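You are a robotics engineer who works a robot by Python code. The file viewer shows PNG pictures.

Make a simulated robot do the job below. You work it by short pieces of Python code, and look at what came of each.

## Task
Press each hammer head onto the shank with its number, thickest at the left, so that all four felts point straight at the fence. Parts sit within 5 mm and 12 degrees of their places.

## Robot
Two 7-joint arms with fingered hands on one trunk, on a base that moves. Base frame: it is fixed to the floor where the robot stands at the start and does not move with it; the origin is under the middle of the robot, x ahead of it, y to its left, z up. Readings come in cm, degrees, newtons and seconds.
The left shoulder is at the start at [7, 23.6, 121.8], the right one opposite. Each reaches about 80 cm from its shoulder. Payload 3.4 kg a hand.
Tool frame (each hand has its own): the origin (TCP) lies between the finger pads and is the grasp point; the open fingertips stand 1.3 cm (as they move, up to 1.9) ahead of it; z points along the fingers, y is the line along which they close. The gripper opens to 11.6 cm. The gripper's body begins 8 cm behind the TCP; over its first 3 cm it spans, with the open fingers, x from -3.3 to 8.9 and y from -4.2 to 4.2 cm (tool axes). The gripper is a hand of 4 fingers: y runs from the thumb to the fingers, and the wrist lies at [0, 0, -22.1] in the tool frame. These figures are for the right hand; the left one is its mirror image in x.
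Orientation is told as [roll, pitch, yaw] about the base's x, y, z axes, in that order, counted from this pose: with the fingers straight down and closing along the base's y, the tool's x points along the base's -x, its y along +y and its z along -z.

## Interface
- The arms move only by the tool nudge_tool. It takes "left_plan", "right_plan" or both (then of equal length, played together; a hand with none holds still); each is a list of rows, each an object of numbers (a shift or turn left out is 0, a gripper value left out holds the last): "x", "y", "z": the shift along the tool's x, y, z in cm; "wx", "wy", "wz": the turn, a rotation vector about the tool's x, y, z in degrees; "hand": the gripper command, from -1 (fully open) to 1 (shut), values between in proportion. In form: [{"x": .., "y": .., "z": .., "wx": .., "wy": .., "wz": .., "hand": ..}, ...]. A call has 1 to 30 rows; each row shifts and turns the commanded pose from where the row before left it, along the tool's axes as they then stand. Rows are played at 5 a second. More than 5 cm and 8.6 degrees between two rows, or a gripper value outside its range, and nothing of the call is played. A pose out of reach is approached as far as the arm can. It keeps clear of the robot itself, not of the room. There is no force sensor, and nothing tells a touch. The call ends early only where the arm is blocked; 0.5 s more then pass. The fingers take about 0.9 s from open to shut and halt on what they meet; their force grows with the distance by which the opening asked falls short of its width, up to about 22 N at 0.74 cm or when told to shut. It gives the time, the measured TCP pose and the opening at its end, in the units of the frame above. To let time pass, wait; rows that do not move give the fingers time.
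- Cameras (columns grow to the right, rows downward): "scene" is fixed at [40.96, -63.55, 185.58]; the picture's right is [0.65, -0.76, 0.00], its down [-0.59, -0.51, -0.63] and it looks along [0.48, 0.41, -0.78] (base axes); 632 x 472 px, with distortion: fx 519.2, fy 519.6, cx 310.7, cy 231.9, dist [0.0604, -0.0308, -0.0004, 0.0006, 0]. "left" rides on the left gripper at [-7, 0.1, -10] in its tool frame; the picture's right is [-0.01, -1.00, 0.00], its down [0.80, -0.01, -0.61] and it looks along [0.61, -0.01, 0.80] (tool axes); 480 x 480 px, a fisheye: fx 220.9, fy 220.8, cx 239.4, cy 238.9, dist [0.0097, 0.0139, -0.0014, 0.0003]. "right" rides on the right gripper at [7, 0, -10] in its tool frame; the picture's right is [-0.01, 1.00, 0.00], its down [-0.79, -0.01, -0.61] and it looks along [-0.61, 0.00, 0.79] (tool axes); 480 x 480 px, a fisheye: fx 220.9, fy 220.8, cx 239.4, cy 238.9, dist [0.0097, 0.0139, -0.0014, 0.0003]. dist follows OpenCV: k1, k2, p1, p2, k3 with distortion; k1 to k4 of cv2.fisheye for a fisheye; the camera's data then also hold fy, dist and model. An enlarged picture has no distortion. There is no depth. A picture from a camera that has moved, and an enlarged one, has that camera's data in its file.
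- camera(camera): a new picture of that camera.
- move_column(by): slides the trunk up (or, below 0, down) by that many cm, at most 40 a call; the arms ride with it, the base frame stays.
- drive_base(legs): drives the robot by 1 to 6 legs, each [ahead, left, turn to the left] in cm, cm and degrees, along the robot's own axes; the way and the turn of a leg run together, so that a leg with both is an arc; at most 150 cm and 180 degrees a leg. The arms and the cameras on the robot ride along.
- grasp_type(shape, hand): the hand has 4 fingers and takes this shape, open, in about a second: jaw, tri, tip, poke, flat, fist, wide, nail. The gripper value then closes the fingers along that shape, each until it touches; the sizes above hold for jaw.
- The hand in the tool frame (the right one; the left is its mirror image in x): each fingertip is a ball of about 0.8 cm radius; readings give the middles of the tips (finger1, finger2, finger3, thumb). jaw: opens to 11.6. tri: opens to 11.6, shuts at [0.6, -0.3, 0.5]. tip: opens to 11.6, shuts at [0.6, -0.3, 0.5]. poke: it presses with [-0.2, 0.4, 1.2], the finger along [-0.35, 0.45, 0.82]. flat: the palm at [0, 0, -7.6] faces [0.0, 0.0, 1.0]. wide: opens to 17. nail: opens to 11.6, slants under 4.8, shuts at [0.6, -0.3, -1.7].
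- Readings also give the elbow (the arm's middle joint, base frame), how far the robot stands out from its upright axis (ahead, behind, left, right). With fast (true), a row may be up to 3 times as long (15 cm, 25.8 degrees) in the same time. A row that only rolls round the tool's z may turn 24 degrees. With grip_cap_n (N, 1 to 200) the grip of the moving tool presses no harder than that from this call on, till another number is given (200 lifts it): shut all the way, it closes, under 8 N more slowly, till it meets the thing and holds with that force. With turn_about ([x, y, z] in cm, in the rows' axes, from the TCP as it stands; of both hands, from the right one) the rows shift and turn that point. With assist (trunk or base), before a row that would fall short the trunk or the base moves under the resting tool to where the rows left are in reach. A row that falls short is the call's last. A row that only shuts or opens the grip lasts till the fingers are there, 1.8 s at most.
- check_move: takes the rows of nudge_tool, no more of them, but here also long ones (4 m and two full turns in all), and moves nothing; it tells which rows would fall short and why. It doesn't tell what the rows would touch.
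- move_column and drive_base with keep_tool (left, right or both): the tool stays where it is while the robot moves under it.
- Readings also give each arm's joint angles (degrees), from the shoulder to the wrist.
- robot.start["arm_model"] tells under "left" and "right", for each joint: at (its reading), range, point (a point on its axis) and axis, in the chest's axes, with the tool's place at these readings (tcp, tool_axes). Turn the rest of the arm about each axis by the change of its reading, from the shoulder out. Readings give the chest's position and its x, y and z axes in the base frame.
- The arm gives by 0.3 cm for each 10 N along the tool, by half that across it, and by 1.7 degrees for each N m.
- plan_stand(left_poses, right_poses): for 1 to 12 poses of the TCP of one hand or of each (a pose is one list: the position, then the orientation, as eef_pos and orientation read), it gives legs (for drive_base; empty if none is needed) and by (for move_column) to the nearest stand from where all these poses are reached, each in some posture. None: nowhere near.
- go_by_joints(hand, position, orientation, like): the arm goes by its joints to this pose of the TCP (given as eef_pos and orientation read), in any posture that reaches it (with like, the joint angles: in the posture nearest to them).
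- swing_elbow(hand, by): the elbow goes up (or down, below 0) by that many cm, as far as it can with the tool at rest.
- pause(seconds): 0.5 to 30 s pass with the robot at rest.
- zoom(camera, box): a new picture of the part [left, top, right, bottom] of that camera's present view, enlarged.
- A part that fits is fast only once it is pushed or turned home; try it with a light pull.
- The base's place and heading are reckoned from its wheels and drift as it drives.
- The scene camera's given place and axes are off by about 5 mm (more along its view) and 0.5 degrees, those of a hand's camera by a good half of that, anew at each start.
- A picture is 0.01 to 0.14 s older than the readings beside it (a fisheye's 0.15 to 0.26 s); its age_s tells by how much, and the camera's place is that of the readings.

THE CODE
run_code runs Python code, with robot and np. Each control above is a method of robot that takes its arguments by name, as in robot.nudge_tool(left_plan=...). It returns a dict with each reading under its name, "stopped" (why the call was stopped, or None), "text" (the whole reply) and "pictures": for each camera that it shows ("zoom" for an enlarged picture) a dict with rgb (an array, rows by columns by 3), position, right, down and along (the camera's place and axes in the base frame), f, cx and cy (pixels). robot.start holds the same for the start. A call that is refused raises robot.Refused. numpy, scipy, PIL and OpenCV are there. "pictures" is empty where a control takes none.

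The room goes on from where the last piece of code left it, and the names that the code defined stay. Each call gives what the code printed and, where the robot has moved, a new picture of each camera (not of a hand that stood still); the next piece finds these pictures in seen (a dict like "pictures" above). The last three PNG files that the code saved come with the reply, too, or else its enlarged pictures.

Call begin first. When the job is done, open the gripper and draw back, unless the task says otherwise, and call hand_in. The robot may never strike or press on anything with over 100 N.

Request:
begin()

```text
The code runs in /workdir/runs/start0.
clock: 0.0
left_eef_pos: [53.32, 5.09, 108.84]
left_orientation: [0.1, 0.0, 0.1]
left_width: 11.6
left_shape: jaw
left_fingertips: [[-1.88, 6.58, 0.52], [1.89, 6.64, 0.51], [1.95, -6.7, 0.44], [-1.81, -6.61, 0.6]]
left_joint angles: [91.8, 14.9, -75.3, 71.1, -93.4, 104.9, -34.1]
left_elbow: [34.26, 27.94, 123.39]
right_eef_pos: [39.76, -29.62, 106.18]
right_orientation: [0.0, 0.1, 0.0]
right_width: 11.6
right_shape: jaw
right_fingertips: [[1.93, 6.61, 0.41], [-1.94, 6.62, 0.48], [-1.88, -6.55, 0.5], [1.93, -6.67, 0.53]]
right_joint angles: [52.0, 65.3, -34.0, 120.6, -93.1, 115.1, 137.0]
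right_elbow: [18.58, -47.79, 115.8]
trunk travel left (down, up): [-72.5, 21.5]
robot x, y, heading: [-0.11, -0.18, -0.0]
stands out: [62.8, 26.3, 35.1, 55.5]
chest position: [0.26, -0.0, 121.84]
chest axes: [[1.0, 0.0, -0.0029], [0.0, 1.0, 0.001], [0.0029, -0.001, 1.0]]
at 0 s; pictures: scene, right, left
```

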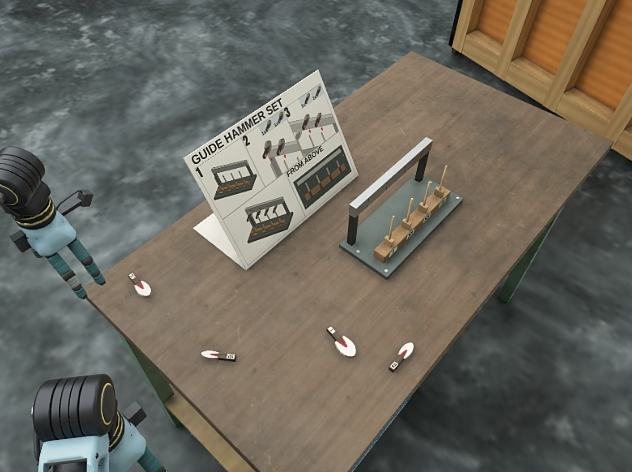

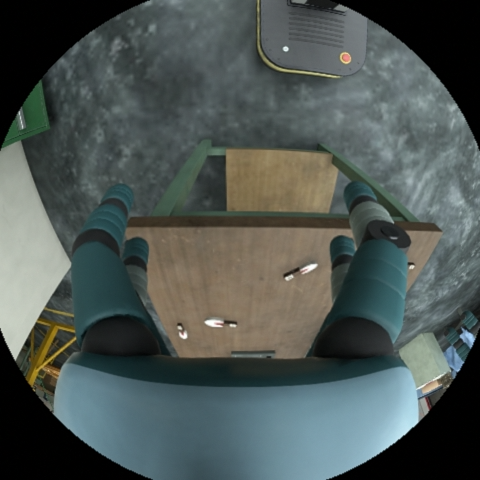

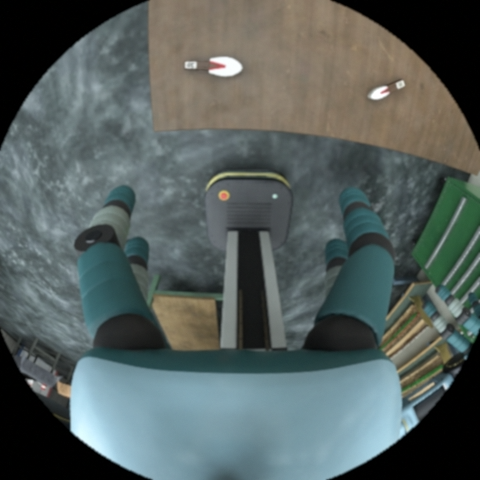

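```python
from PIL import Image
import json
print(robot.start.keys())
for k,v in robot.start['pictures'].items():
    print(k,{a:b for a,b in v.items() if a!='rgb'})
print(robot.start['arm_model'])
r=robot.zoom(camera='scene',box=[175,60,375,275])
Image.fromarray(r['pictures']['zoom']['rgb']).save('z1.png')
print(r['pictures']['zoom']['rgb'].shape, r['text'])
r=robot.zoom(camera='scene',box=[325,125,485,285])
Image.fromarray(r['pictures']['zoom']['rgb']).save('z2.png')
```

```text
dict_keys(['stopped', 'text', 'clock', 'left_eef_pos', 'left_orientation', 'left_width', 'left_shape', 'left_fingertips', 'left_joint angles', 'left_elbow', 'right_eef_pos', 'right_orientation', 'right_width', 'right_shape', 'right_fingertips', 'right_joint angles', 'right_elbow', 'trunk travel left (down, up)', 'robot x, y, heading', 'stands out', 'chest position', 'chest axes', 'pictures', 'arm_model'])
scene {'position': array([ 40.96, -63.55, 185.58]), 'right': array([ 0.6506, -0.7594,  0.    ]), 'down': array([-0.5911, -0.5064, -0.6278]), 'along': array([ 0.4767,  0.4085, -0.7784]), 'f': 519.2, 'cx': 310.7, 'cy': 231.9, 'fy': 519.6, 'dist': array([ 0.0604, -0.0308, -0.0004,  0.0006,  0.    ]), 'model': 'radial', 'age_s': 0.129}
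right {'position': array([ 32.98, -29.65, 116.2 ]), 'right': array([0.0092, 1.    , 0.0012]), 'down': array([ 0.7957, -0.008 ,  0.6057]), 'along': array([ 0.6057, -0.0046, -0.7957]), 'f': 220.9, 'cx': 239.4, 'cy': 238.9, 'fy': 220.8, 'dist': array([ 0.0097,  0.0139, -0.0014,  0.0003]), 'model': 'fisheye', 'age_s': 0.191}
left {'position': array([ 60.12,   5.15, 118.8 ]), 'right': array([ 0.0076, -1.    , -0.0013]), 'down': array([-0.7937, -0.0068,  0.6083]), 'along': array([-0.6083, -0.0036, -0.7937]), 'f': 220.9, 'cx': 239.4, 'cy': 238.9, 'fy': 220.8, 'dist': array([ 0.0097,  0.0139, -0.0014,  0.0003]), 'model': 'fisheye', 'age_s': 0.254}
{'left': {'at': [91.82, 14.92, -75.25, 71.07, -93.43, 104.89, -34.08], 'range': [[-66.0, 170.0], [-23.0, 147.0], [-147.0, 147.0], [2.0, 144.0], [-164.0, 164.0], [-115.0, 115.0], [-172.0, 172.0]], 'point': [[6.65, 17.05, 0.01], [6.65, 23.74, 0.0], [14.57, 25.85, 0.28], [33.75, 28.1, 1.67], [41.39, 21.9, 4.04], [52.54, 5.38, 9.42], [52.57, 5.38, 3.92]], 'axis': [[0.0, -1.0, 0.001], [-0.0346, 0.001, 0.9994], [-0.9657, -0.2575, -0.0332], [0.0989, -0.247, -0.964], [-0.5404, 0.8001, -0.2605], [0.8282, 0.5605, 0.0035], [-0.0049, 0.001, 1.0]], 'slides': [False, False, False, False, False, False, False], 'tcp': [52.65, 5.36, -12.72], 'tool_axes': [[-1.0, -0.0001, -0.0049], [-0.0001, 1.0, -0.001], [0.0049, -0.001, -1.0]]}, 'right': {'at': [52.02, 65.33, -33.96, 120.57, -93.1, 115.07, 137.02], 'range': [[-66.0, 170.0], [-23.0, 147.0], [-147.0, 147.0], [2.0, 144.0], [-164.0, 164.0], [-115.0, 115.0], [-172.0, 172.0]], 'point': [[6.65, -16.79, 0.05], [6.65, -23.48, 0.05], [9.35, -30.94, -2.04], [18.27, -47.67, -5.93], [26.39, -43.13, -1.93], [39.09, -29.44, 6.86], [39.12, -29.45, 1.36]], 'axis': [[0.0, -1.0, 0.001], [-0.613, -0.0008, -0.7901], [0.3298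, -0.909, -0.2549], [-0.2531, -0.3453, 0.9037], [0.6154, 0.6634, 0.4258], [-0.7317, 0.6816, -0.0043], [0.0047, -0.0013, -1.0]], 'slides': [False, False, False, False, False, False, False], 'tcp': [39.19, -29.47, -15.28], 'tool_axes': [[-1.0, -0.0002, -0.0047], [-0.0002, 1.0, -0.0013], [0.0047, -0.0013, -1.0]]}}
(472, 632, 3) 2.21 times; it has an f, cx and cy of its own
at 0 s; pictures: z1.png, z2.png
```

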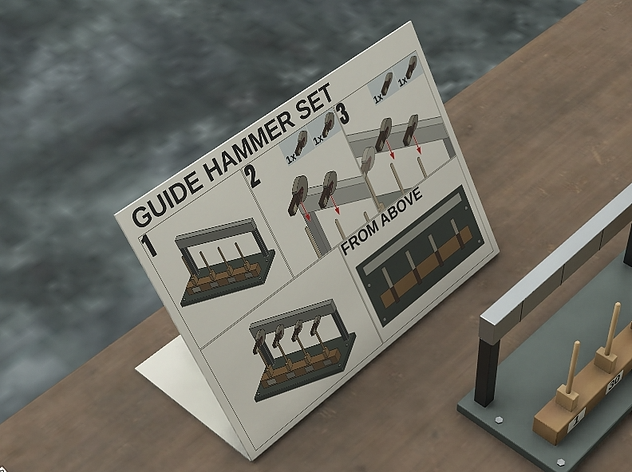

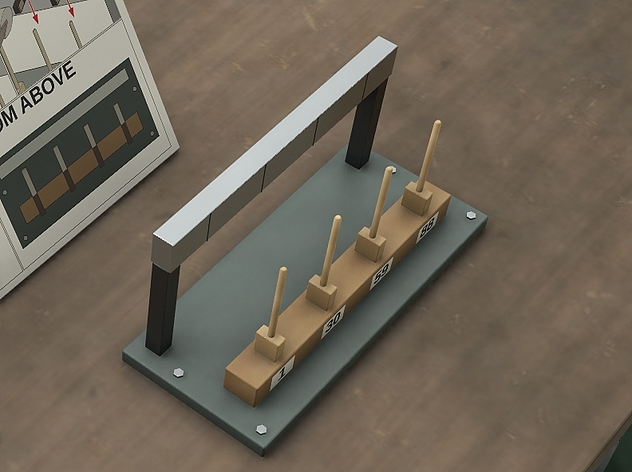

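```python
def zs(cam,box,name,up=1):
    r=robot.zoom(camera=cam,box=box)
    p=r['pictures']['zoom']
    im=Image.fromarray(p['rgb'])
    if up!=1: im=im.resize((int(im.width*up),int(im.height*up)),Image.LANCZOS)
    im.save(name)
    return p
p=zs('scene',[240,75,346,180],'z1.png',2)
p=zs('scene',[200,150,306,255],'z2.png',2)
p=zs('scene',[270,130,376,225],'z3.png',2)
```

```text
at 0 s; pictures: z1.png, z2.png, z3.png
```

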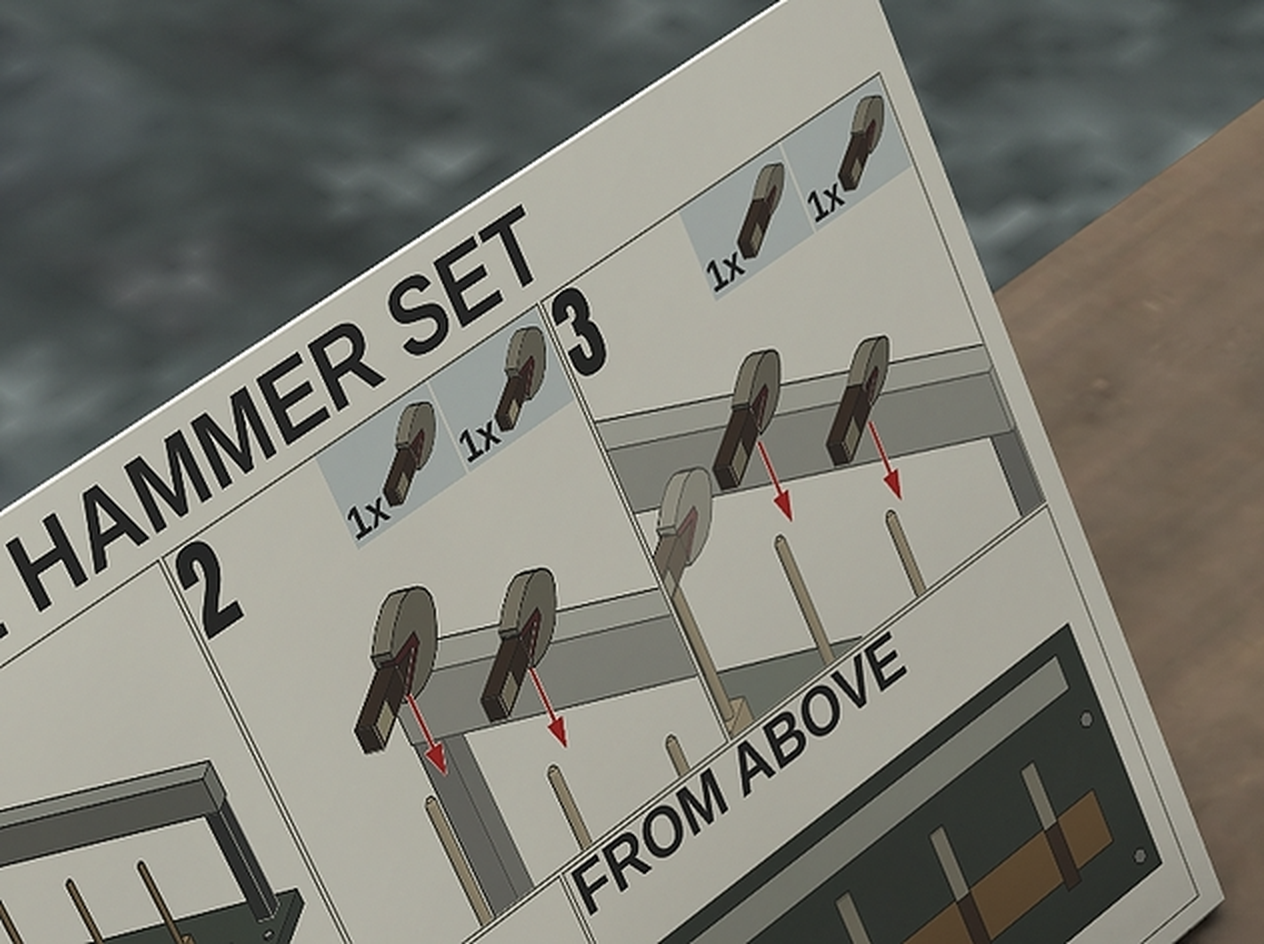

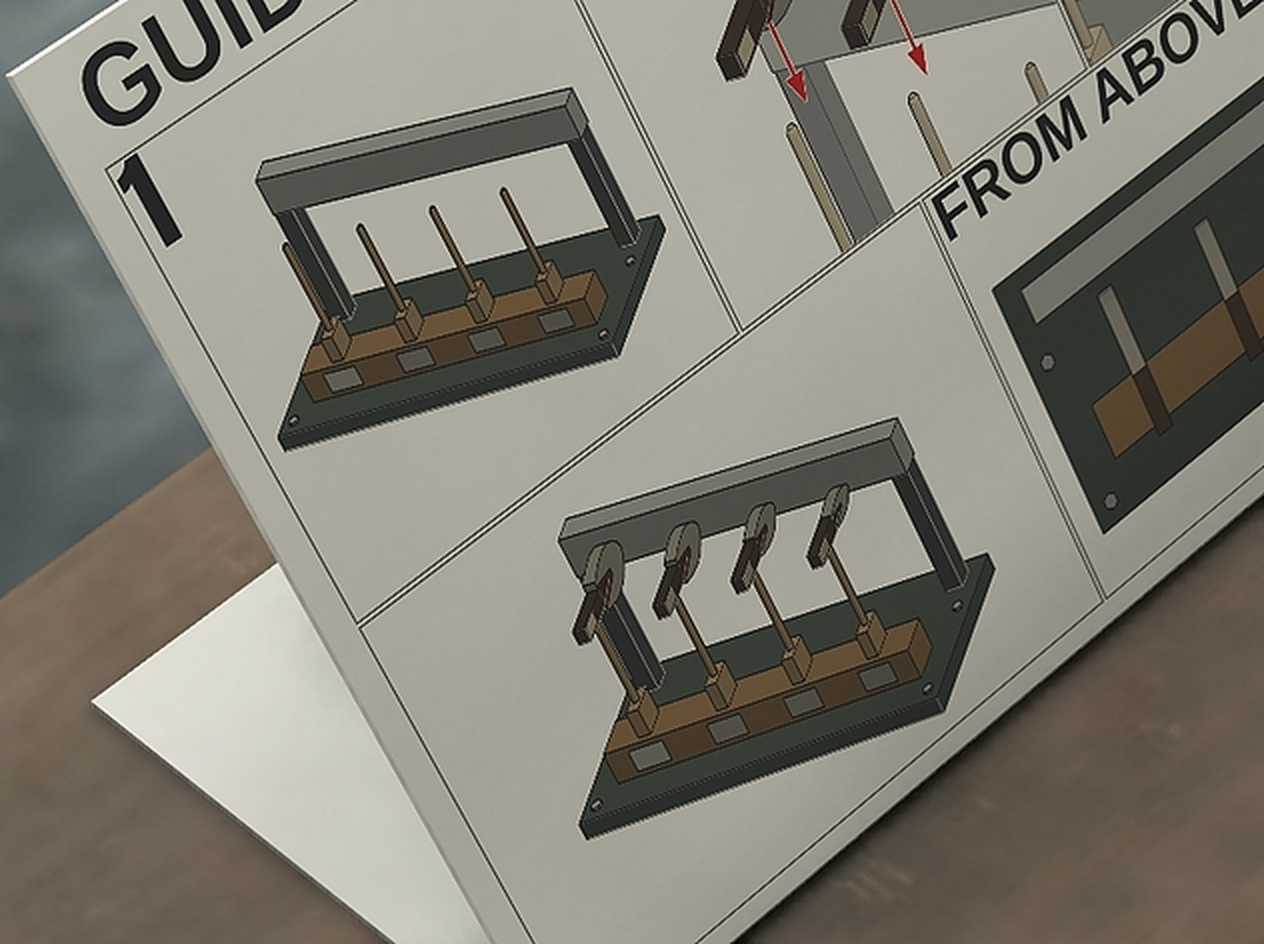

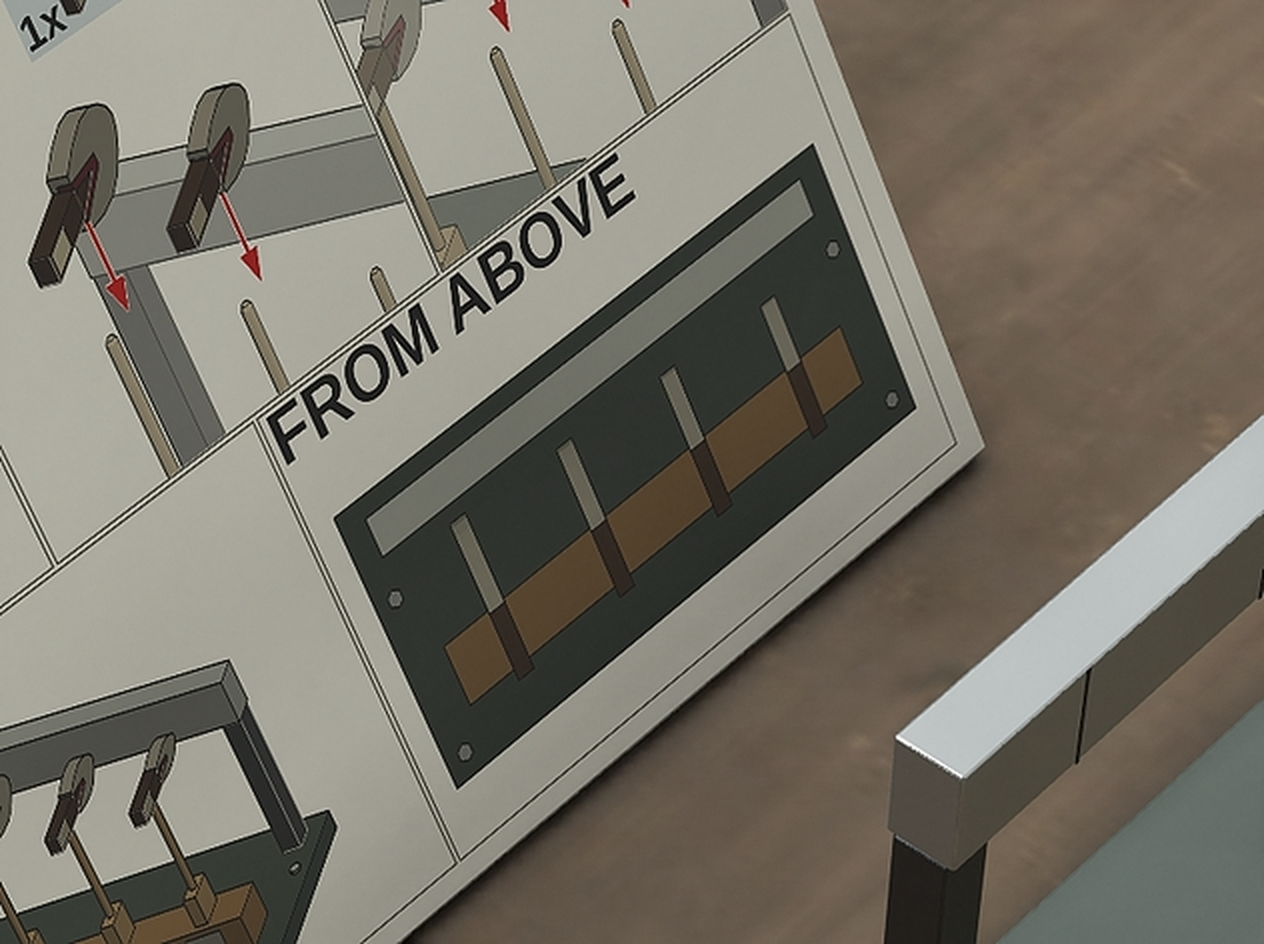

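```python
pA=zs('scene',[100,250,180,320],'z1.png',1.5)
pB=zs('scene',[180,320,260,390],'z2.png',1.5)
pC=zs('scene',[315,305,425,385],'z3.png',1.5)
```

```text
at 0 s; pictures: z1.png, z2.png, z3.png
```

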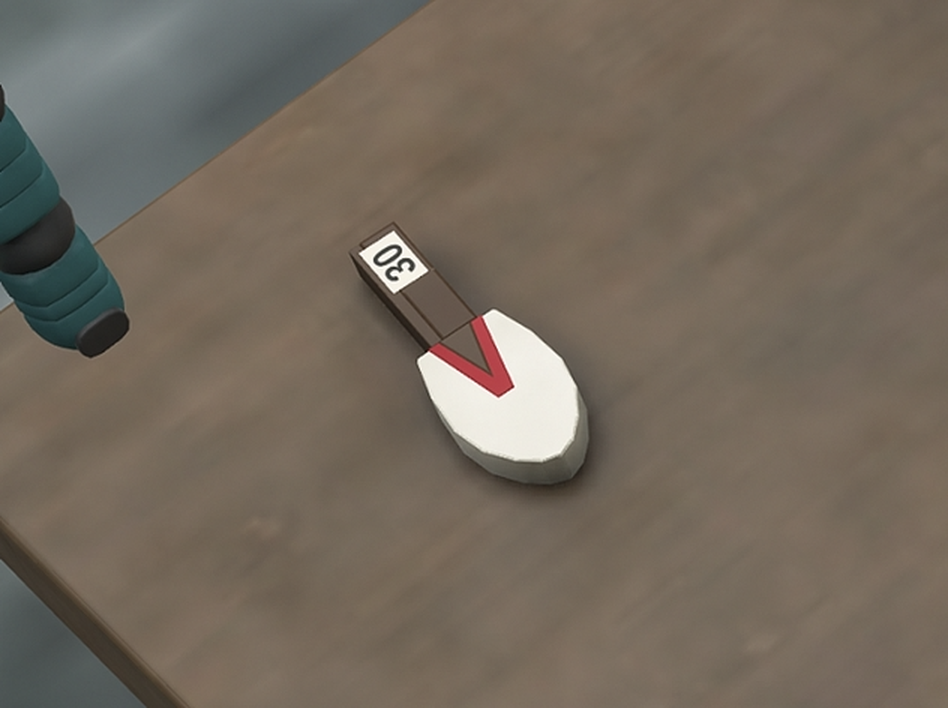

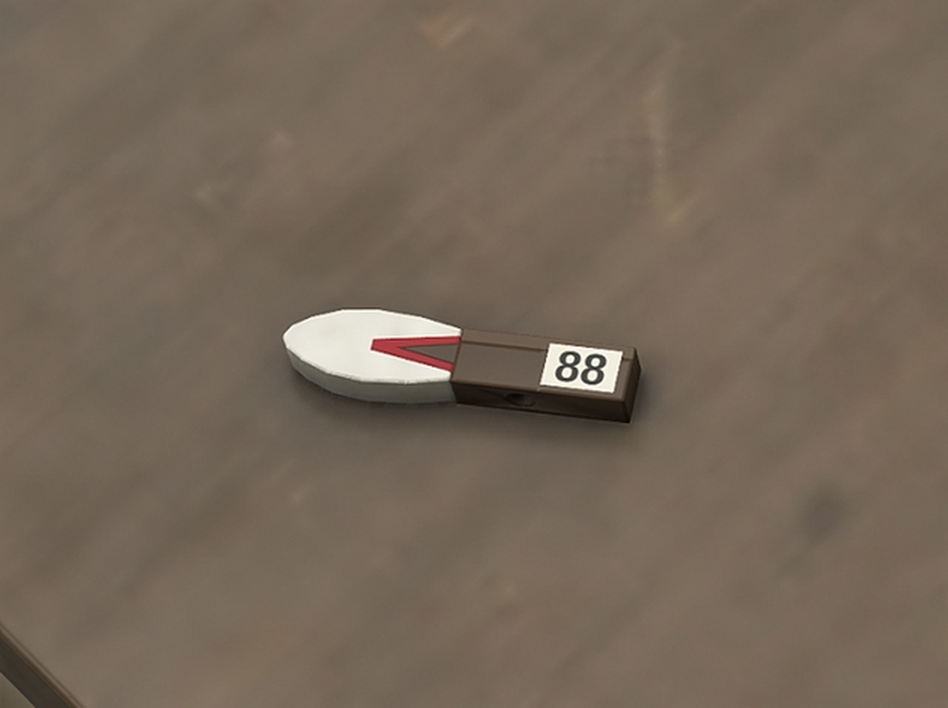

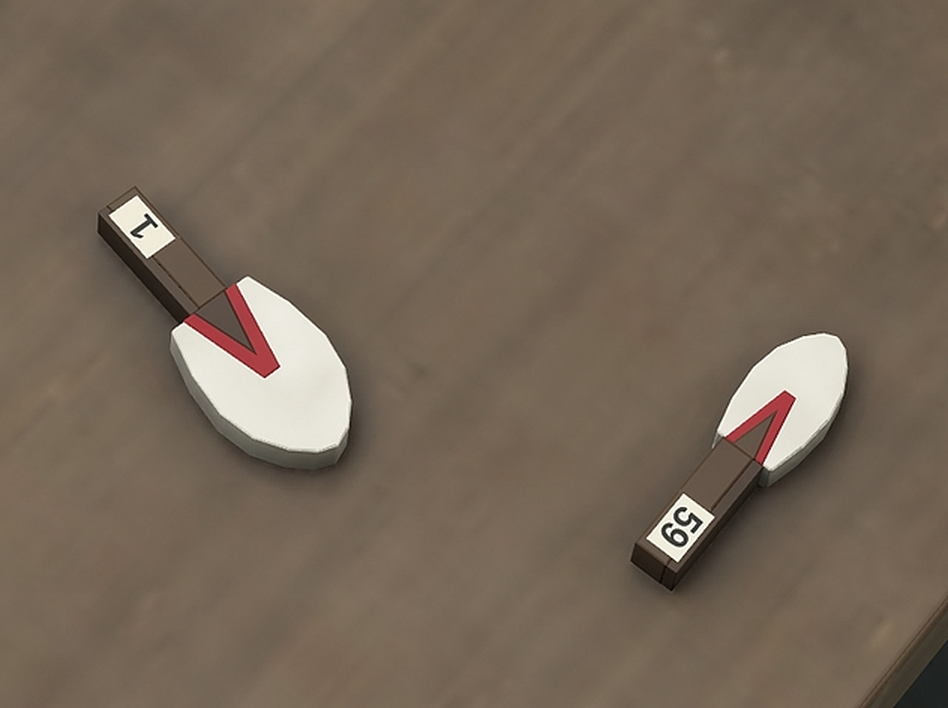

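```python
import cv2
from scipy.spatial.transform import Rotation as Rot
from scipy.optimize import least_squares
np.set_printoptions(precision=2,suppress=True,linewidth=150)
def camR(p): return np.array([p['right'],p['down'],p['along']],float)
def Kof(p): return np.array([[p['f'],0,p['cx']],[0,p.get('fy',p['f']),p['cy']],[0,0,1.]])
def ray(p,uv):
    uv=np.array(uv,float).reshape(1,1,2); K=Kof(p); m=p.get('model')
    if m=='fisheye':
        x=(uv[0,0,0]-K[0,2])/K[0,0]; y=(uv[0,0,1]-K[1,2])/K[1,1]; td=np.hypot(x,y); k=p['dist']; t=td
        for i in range(20):
            t=td/(1+k[0]*t**2+k[1]*t**4+k[2]*t**6+k[3]*t**8)
        d=np.array([np.sin(t)*x/max(td,1e-9),np.sin(t)*y/max(td,1e-9),np.cos(t)])
    elif m=='radial':
        n=cv2.undistortPoints(uv,K,np.array(p['dist'],float))[0,0]; d=np.array([n[0],n[1],1])
    else:
        d=np.array([(uv[0,0,0]-K[0,2])/K[0,0],(uv[0,0,1]-K[1,2])/K[1,1],1])
    d=camR(p).T@d
    return np.array(p['position'],float), d/np.linalg.norm(d)
def proj(p,X):
    X=np.atleast_2d(np.array(X,float)); c=(X-p['position'])@camR(p).T; K=Kof(p); m=p.get('model')
    if m=='fisheye':
        r=np.hypot(c[:,0],c[:,1]); t=np.arctan2(r,c[:,2]); k=p['dist']
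        td=t*(1+k[0]*t**2+k[1]*t**4+k[2]*t**6+k[3]*t**8)
        out=np.stack([K[0,0]*td*c[:,0]/r+K[0,2],K[1,1]*td*c[:,1]/r+K[1,2]],1)
    elif m=='radial':
        out=cv2.projectPoints(c,np.zeros(3),np.zeros(3),K,np.array(p['dist'],float))[0][:,0]
    else:
        out=np.stack([K[0,0]*c[:,0]/c[:,2]+K[0,2],K[1,1]*c[:,1]/c[:,2]+K[1,2]],1)
    return out if len(out)>1 else out[0]
def onz(p,uv,z):
    o,d=ray(p,uv); return o+d*(z-o[2])/d[2]
def tri(obs):
    A=np.zeros((3,3)); b=np.zeros(3); rs=[ray(p,uv) for p,uv in obs]
    for o,d in rs:
        M=np.eye(3)-np.outer(d,d); A+=M; b+=M@o
    X=np.linalg.solve(A,b)
    return X,[round(float(np.linalg.norm(np.cross(X-o,d))),2) for o,d in rs]
print({a:b for a,b in pA.items() if a!='rgb'})
S0=robot.start['pictures']
pL=zs('left',[170,20,260,110],'z1.png',1.5)
pL2=zs('left',[340,45,430,135],'z2.png',1.5)
pR=zs('right',[165,245,335,375],'z3.png',2)
print({a:b for a,b in pL.items() if a!='rgb'},pL['rgb'].shape)
```

```text
{'position': array([ 40.96, -63.55, 185.58]), 'right': array([ 0.65, -0.76,  0.  ]), 'down': array([-0.59, -0.51, -0.63]), 'along': array([ 0.48,  0.41, -0.78]), 'f': 3521.1, 'cx': 1465.7, 'cy': -122.2, 'age_s': 0.129}
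{'position': array([ 60.12,   5.15, 118.8 ]), 'right': array([ 0.01, -1.  , -0.  ]), 'down': array([-0.79, -0.01,  0.61]), 'along': array([-0.61, -0.  , -0.79]), 'f': 546.1, 'cx': 335.1, 'cy': 839.6, 'age_s': 0.254} (480, 480, 3)
at 0 s; pictures: z1.png, z2.png, z3.png
```

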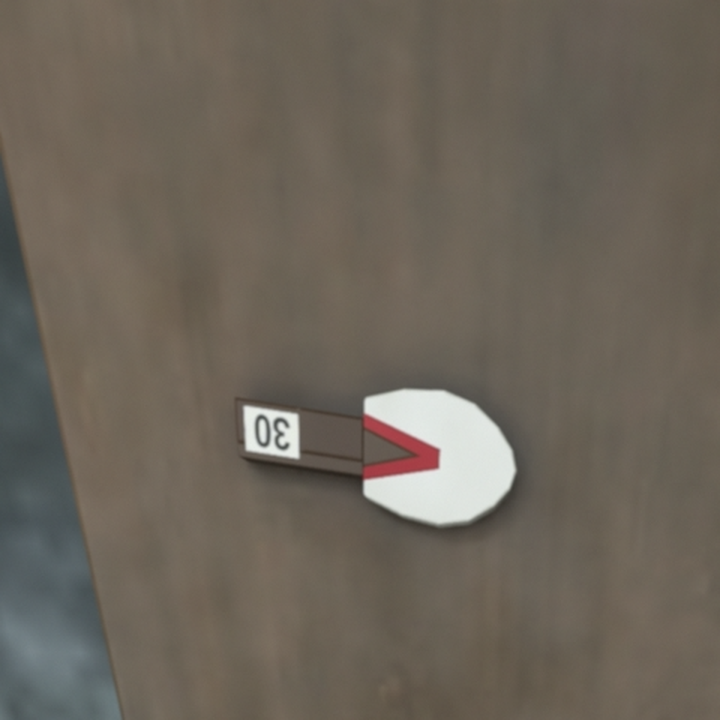

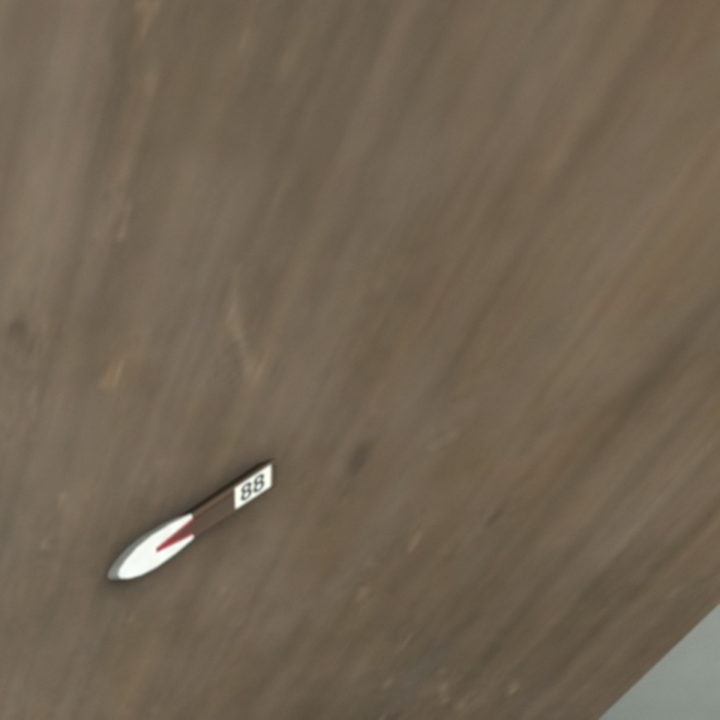

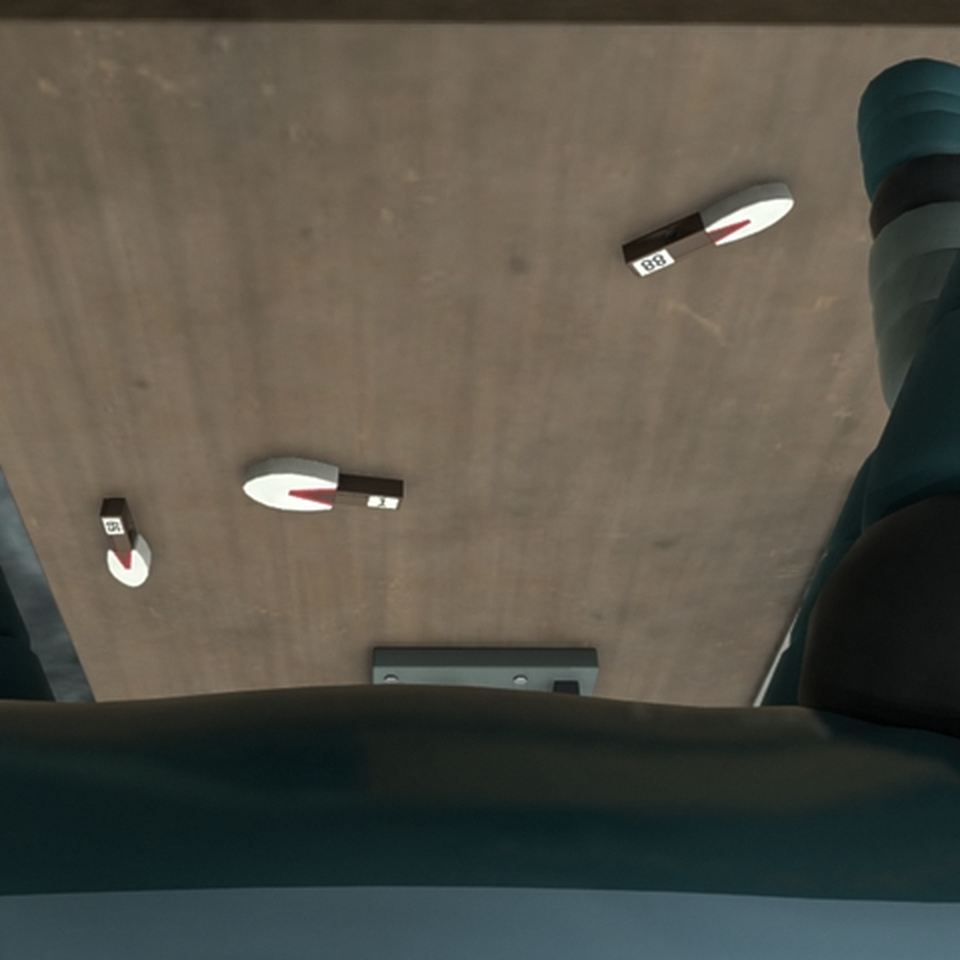

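```python
def u(x,y,s): return ((x+0.5)/s-0.5,(y+0.5)/s-0.5)
print('30 label',tri([(pA,u(393,262,1.5)),(pL,u(272,432,1.5))]))
print('30 red tip',tri([(pA,u(506,391,1.5)),(pL,u(439,458,1.5))]))
print('88 label',tri([(pB,u(581,368,1.5)),(pL2,u(253,486,1.5)),(pR,u(653,263,2))]))
print('88 red',tri([(pB,u(372,345,1.5)),(pL2,u(157,549,1.5)),(pR,u(750,221,2))]))
print('1 label',tri([(pC,u(142,226,1.5)),(pR,u(383,502,2))]))
print('1 red',tri([(pC,u(272,372,1.5)),(pR,u(290,493,2))]))
print('59 label',tri([(pC,u(680,527,1.5)),(pR,u(113,525,2))]))
print('59 red',tri([(pC,u(790,394,1.5)),(pR,u(128,568,2))]))
sc=S0['scene']
```

```text
30 label (array([65.11, 11.81, 85.49]), [0.47, 0.47])
30 red tip (array([64.59,  7.01, 85.56]), [0.46, 0.46])
88 label (array([ 65.92, -19.91,  86.02]), [0.42, 0.4, 0.23])
88 red (array([ 63.48, -16.28,  86.01]), [0.46, 0.38, 0.25])
1 label (array([ 84.54, -31.9 ,  85.98]), [0.2, 0.2])
1 red (array([ 83.52, -36.8 ,  86.03]), [0.2, 0.2])
59 label (array([ 86.58, -46.69,  86.09]), [0.11, 0.11])
59 red (array([ 91.13, -46.7 ,  86.12]), [0.15, 0.15])
at 0 s; pictures: none, as the robot has not moved
```

```python
for n,uv in dict(c1=(85,288),c2=(412,52),c3=(612,146),e_right=(352,470),e_near=(258,470),card1=(246,269),card2=(358,177),card3=(193,228)).items():
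    print(n,onz(sc,uv,85))
pK=zs('scene',[335,170,445,280],'z1.png',2)
pK2=zs('scene',[385,130,475,225],'z2.png',2)
```

```text
c1 [56.83 17.48 85.  ]
c2 [184.8   14.24  85.  ]
c3 [181.19 -54.93  85.  ]
e_right [ 65.55 -52.26  85.  ]
e_near [ 54.53 -39.39  85.  ]
card1 [84.16 -6.5  85.  ]
card2 [125.45  -8.07  85.  ]
card3 [84.38 12.37 85.  ]
at 0 s; pictures: z1.png, z2.png
```

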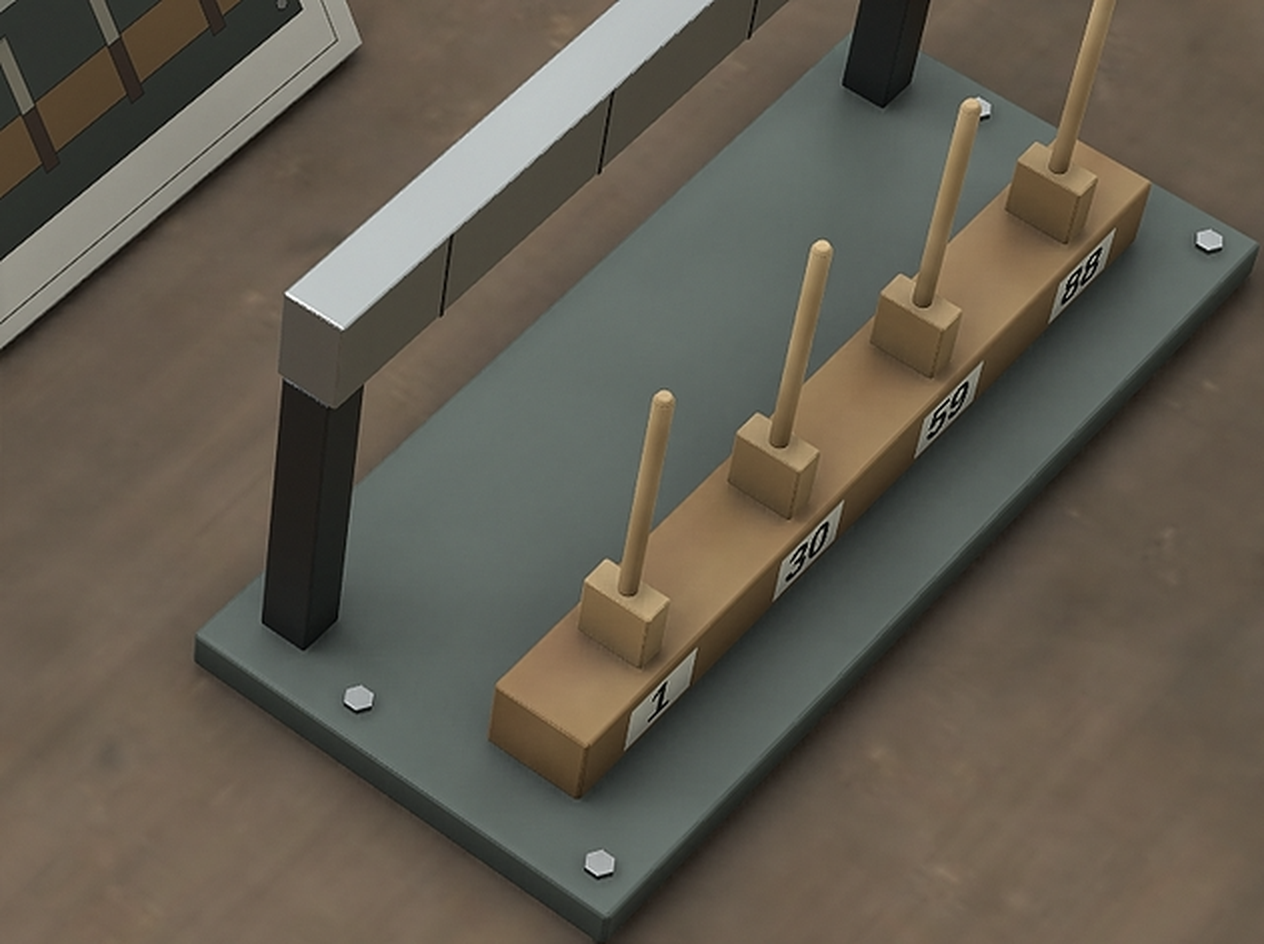

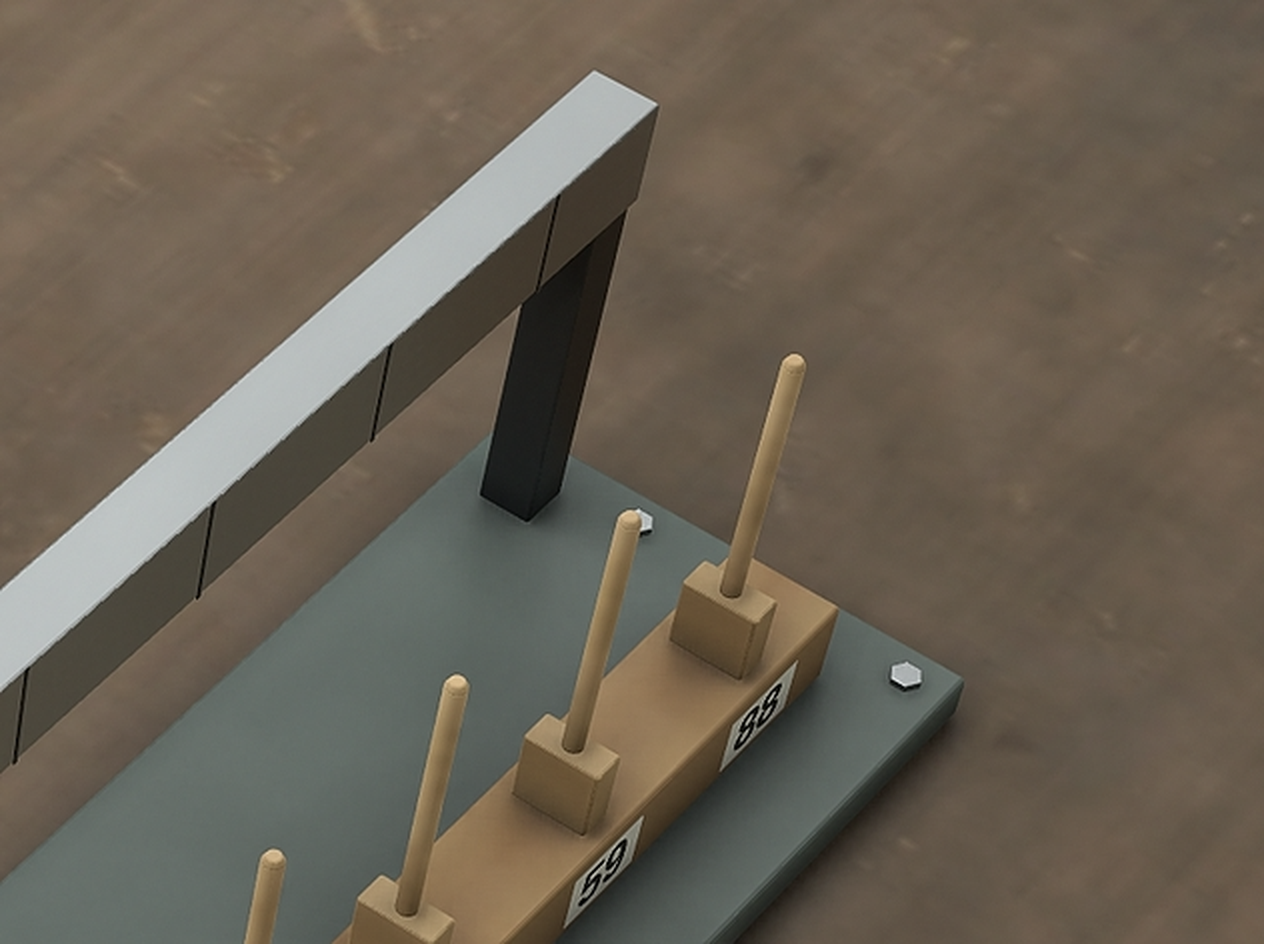

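```python
def vert(p,uvb,zb,uvt):
    B=onz(p,uvb,zb); o,d=ray(p,uvt)
    t=((B-o)[:2]@d[:2])/(d[:2]@d[:2]); return B,o+t*d
print('base corner',vert(pK,u(195,660,2),85,u(197,637,2)))
print('base corner',onz(pK,u(608,920,2),86.2),onz(pK,u(1258,244,2),86.2))
print('rail',vert(pK,u(579,797,2),86.2,u(586,745,2)))
print('butt',vert(pK,u(641,667,2),88.4,u(648,621,2)))
for b,t in [((628,588),(664,396)),((779,440),(821,246)),((923,300),(971,104))]:
    print('shank',vert(pK,u(*b,2),90.4,u(*t,2)))
print('shank',vert(pK2,u(732,591,2),90.4,u(794,360,2)))
print('post',vert(pK,u(303,650,2),86.2,u(342,329,2)))
print(onz(pK,u(342,329,2),99),onz(pK,u(286,294,2),99),onz(pK2,u(657,106,2),99))
```

```text
base corner (array([103.49, -19.01,  85.  ]), array([103.49, -19.02,  86.07]))
base corner [103.1  -33.36  86.2 ] [135.88 -34.03  86.2 ]
rail (array([105.89, -30.42,  86.2 ]), array([105.85, -30.36,  88.58]))
butt (array([109.1, -29.9,  88.4]), array([109.07, -29.85,  90.43]))
shank (array([109.67, -28.78,  90.4 ]), array([109.67, -28.77,  98.38]))
shank (array([116.71, -28.94,  90.4 ]), array([116.69, -28.91,  98.36]))
shank (array([123.74, -29.12,  90.4 ]), array([123.73, -29.09,  98.36]))
shank (array([130.75, -29.31,  90.4 ]), array([130.73, -29.26,  98.41]))
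post (array([104.98, -21.62,  86.2 ]), array([105.07, -21.76,  99.77]))
[105.65 -21.39  99.  ] [105.66 -19.54  99.  ] [135.75 -22.11  99.  ]
at 0 s; pictures: none, as the robot has not moved
```

```python
R0=np.diag([-1.,1,-1])
def o2R(o): return Rot.from_euler('xyz',o,degrees=True).as_matrix()@R0
def R2o(R): return Rot.from_matrix(R@R0).as_euler('xyz',degrees=True)
ST=dict(robot.start)
def upd(r):
    global ST
    for k,v in r.items():
        if k not in('pictures',): ST[k]=v
    if r.get('stopped'): print('STOPPED:',r['stopped'])
    return r
def pose(h): return np.array(ST[h+'_eef_pos'],float),o2R(ST[h+'_orientation'])
def show(*hs):
    for h in hs or ('left','right'):
        print(h,ST[h+'_eef_pos'],ST[h+'_orientation'],'w',ST[h+'_width'],'q',ST[h+'_joint angles'],'elb',ST[h+'_elbow'])
def unit(v): v=np.array(v,float); return v/np.linalg.norm(v)
def Ryz(y,z):
    z=unit(z); y=np.array(y,float); y=unit(y-z*(y@z)); return np.stack([np.cross(y,z),y,z],1)
def rows_to(p0,Ra,p1,Rb,step=3.0,astep=7.0,n=None):
    rv=Rot.from_matrix(Ra.T@Rb).as_rotvec()
    if n is None: n=max(1,int(np.ceil(np.linalg.norm(p1-p0)/step)),int(np.ceil(np.degrees(np.linalg.norm(rv))/astep)))
    rows=[];R=Ra.copy()
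    for i in range(n):
        d=R.T@((p1-p0)/n); w=np.degrees(rv/n)
        rows.append(dict(x=float(d[0]),y=float(d[1]),z=float(d[2]),wx=float(w[0]),wy=float(w[1]),wz=float(w[2])))
        R=R@Rot.from_rotvec(rv/n).as_matrix()
    return rows
def play(h,rows,**kw):
    for i in range(0,len(rows),30):
        r=upd(robot.nudge_tool(**{h+'_plan':rows[i:i+30]},**kw))
        if r.get('stopped'): break
    return r
def goto(h,p=None,R=None,step=3.0,astep=7.0,fix=0,**kw):
    p0,Ra=pose(h); p=p0 if p is None else np.array(p,float); R=Ra if R is None else R
    r=play(h,rows_to(p0,Ra,p,R,step,astep),**kw)
    for i in range(fix):
        p0,Ra=pose(h)
        if r.get('stopped') or (np.linalg.norm(p0-p)<0.05 and np.degrees(Rot.from_matrix(Ra.T@R).magnitude())<0.3): break
        r=play(h,rows_to(p0,Ra,p,R,step,astep),**kw)
    p0,Ra=pose(h); print(h,'at',p0,'err',p0-p,'ang',round(np.degrees(Rot.from_matrix(Ra.T@R).magnitude()),2))
    return r
def chk(h,*poses):
    p0,Ra=pose(h); rows=[]
    for p,R in poses:
        rows+=rows_to(p0,Ra,np.array(p,float),R,step=20,astep=30); p0,Ra=np.array(p,float),R
    r=robot.check_move(**{h+'_plan':rows}); print(r['text']); return r
def grip(h,v,**kw): 
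    r=upd(robot.nudge_tool(**{h+'_plan':[{'hand':float(v)}]},**kw)); print(h,'width',ST[h+'_width'],ST[h+'_fingertips']); return r
def wv(w): return 1-2*w/11.6
r=upd(robot.drive_base(legs=[[14,0,0]])); print(r['text'])
r=upd(robot.grasp_type(shape='tip',hand='left')); 
r=upd(robot.grasp_type(shape='nail',hand='right'))
grip('left',wv(2.5)); grip('right',wv(2.5))
p=zs('scene',[40,130,200,300],'z1.png',1.5)
p=zs('scene',[100,290,280,470],'z2.png',1.5)
```

```text
clock: 1.9
left_eef_pos: [67.49, 5.27, 108.66]
left_orientation: [0.1, 0.1, 0.2]
left_width: 11.6
left_shape: jaw
left_fingertips: [[-1.88, 6.58, 0.52], [1.89, 6.64, 0.51], [1.95, -6.7, 0.44], [-1.81, -6.61, 0.6]]
left_joint angles: [91.8, 14.8, -75.3, 70.9, -93.4, 105.0, -34.1]
left_elbow: [48.24, 28.18, 123.31]
right_eef_pos: [54.23, -29.74, 106.24]
right_orientation: [0.1, 0.2, 0.1]
right_width: 11.6
right_shape: jaw
right_fingertips: [[1.93, 6.61, 0.41], [-1.94, 6.62, 0.48], [-1.88, -6.55, 0.5], [1.93, -6.67, 0.53]]
right_joint angles: [52.1, 65.2, -34.0, 120.4, -93.1, 115.2, 137.0]
right_elbow: [32.86, -47.54, 115.49]
trunk travel left (down, up): [-72.5, 21.5]
robot x, y, heading: [14.24, 0.31, 0.1]
stands out: [63.0, 26.3, 35.0, 55.5]
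chest position: [14.66, -0.12, 121.78]
chest axes: [[1.0, 0.0019, -0.0043], [-0.0019, 1.0, 0.0011], [0.0043, -0.0011, 1.0]]
left width 2.41 [[-1.96, 2.11, 0.47], [1.97, 2.14, 0.55], [1.95, -2.14, 0.54], [-1.86, -2.11, 0.46]]
right width 2.63 [[1.85, 2.1, -1.83], [-1.86, 2.05, -1.73], [-1.93, -2.07, -1.83], [1.88, -2.12, -1.82]]
at 9 s; pictures: scene, right, left, z1.png, z2.png
```

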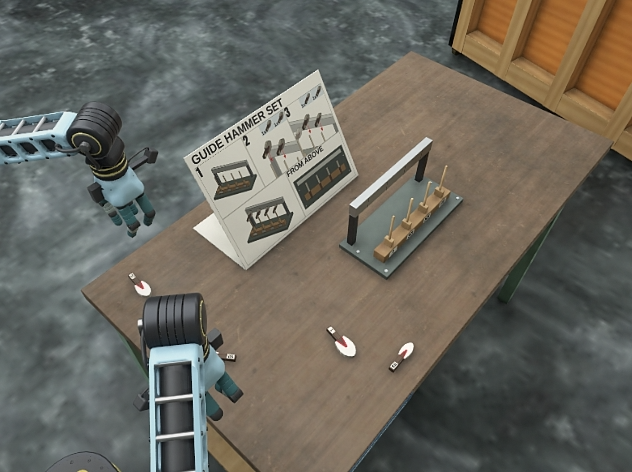

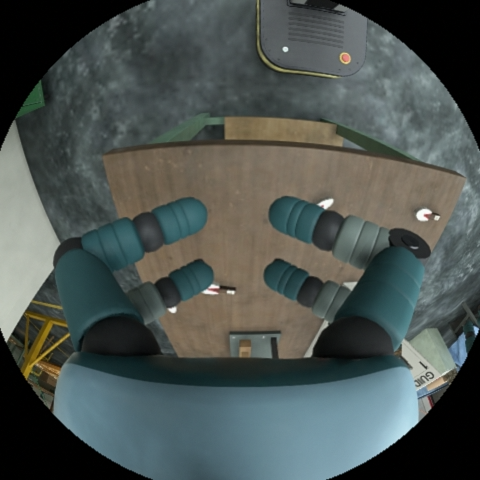

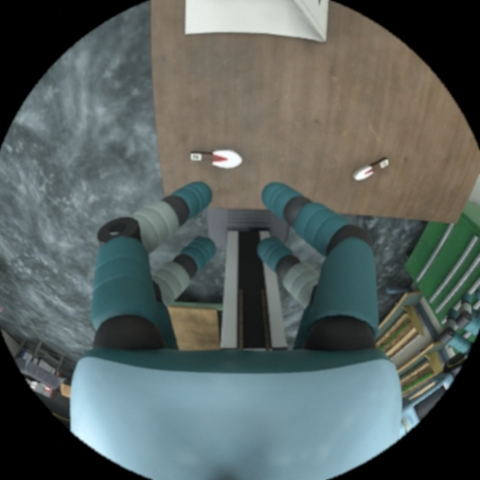

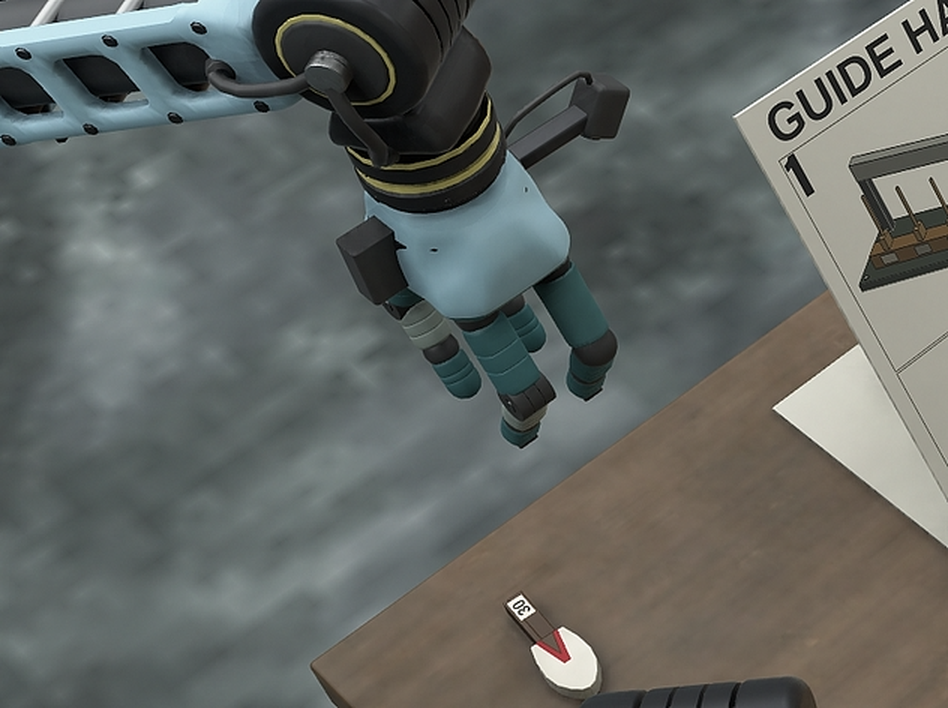

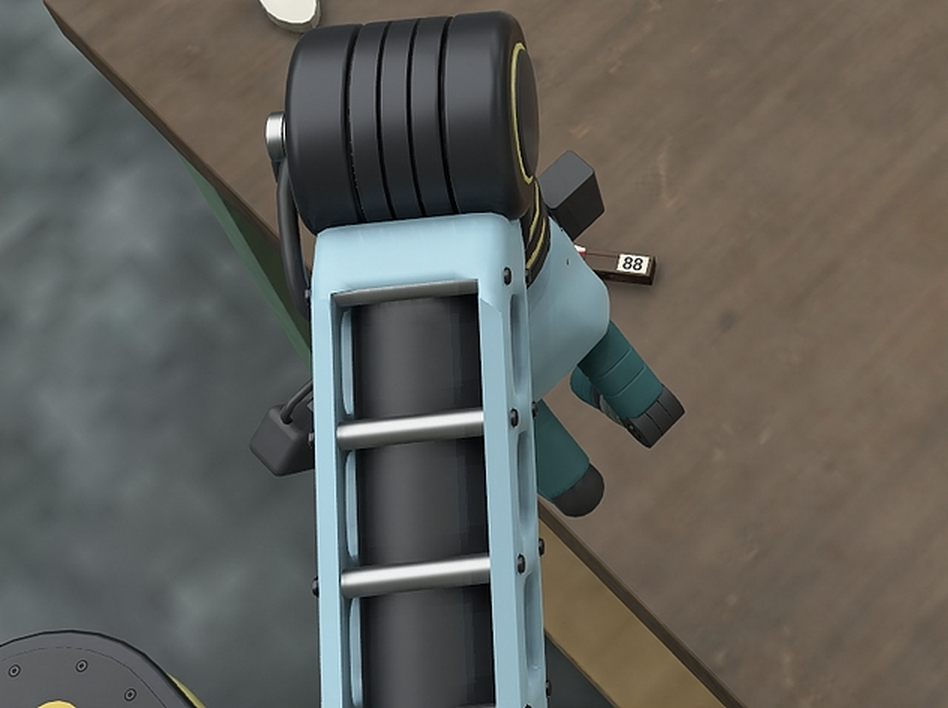

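```python
for w in (1.5,1.0,0.0):
    grip('left',wv(w)); grip('right',wv(w))
p=zs('left',[120,120,360,360],'z1.png',1.5)
p=zs('right',[120,120,360,360],'z2.png',1.5)
p=zs('scene',[85,165,175,250],'z3.png',1.5)
```

```text
left width 1.48 [[-1.87, 1.36, 0.35], [1.93, 1.47, 0.37], [1.91, -1.45, 0.34], [-1.98, -1.47, 0.48]]
right width 1.43 [[1.93, 1.49, -1.8], [-1.88, 1.52, -1.77], [-1.84, -1.5, -1.82], [1.95, -1.54, -1.71]]
left width 0.83 [[-1.9, 1.28, 0.5], [1.88, 1.3, 0.49], [1.89, -1.26, 0.52], [-1.93, -1.26, 0.54]]
right width 1.05 [[1.98, 1.41, -1.81], [-1.87, 1.47, -1.75], [-1.87, -1.42, -1.79], [1.92, -1.35, -1.76]]
left width 0.01 [[-1.94, 0.6, 0.46], [1.93, 0.65, 0.44], [1.94, -0.33, 0.35], [-1.92, -0.46, 0.36]]
right width 0.01 [[1.88, 0.58, -1.8], [-1.86, 0.54, -1.77], [-1.9, -0.43, -1.74], [1.9, -0.48, -1.76]]
at 15 s; pictures: scene, right, left, z1.png, z2.png, z3.png
```

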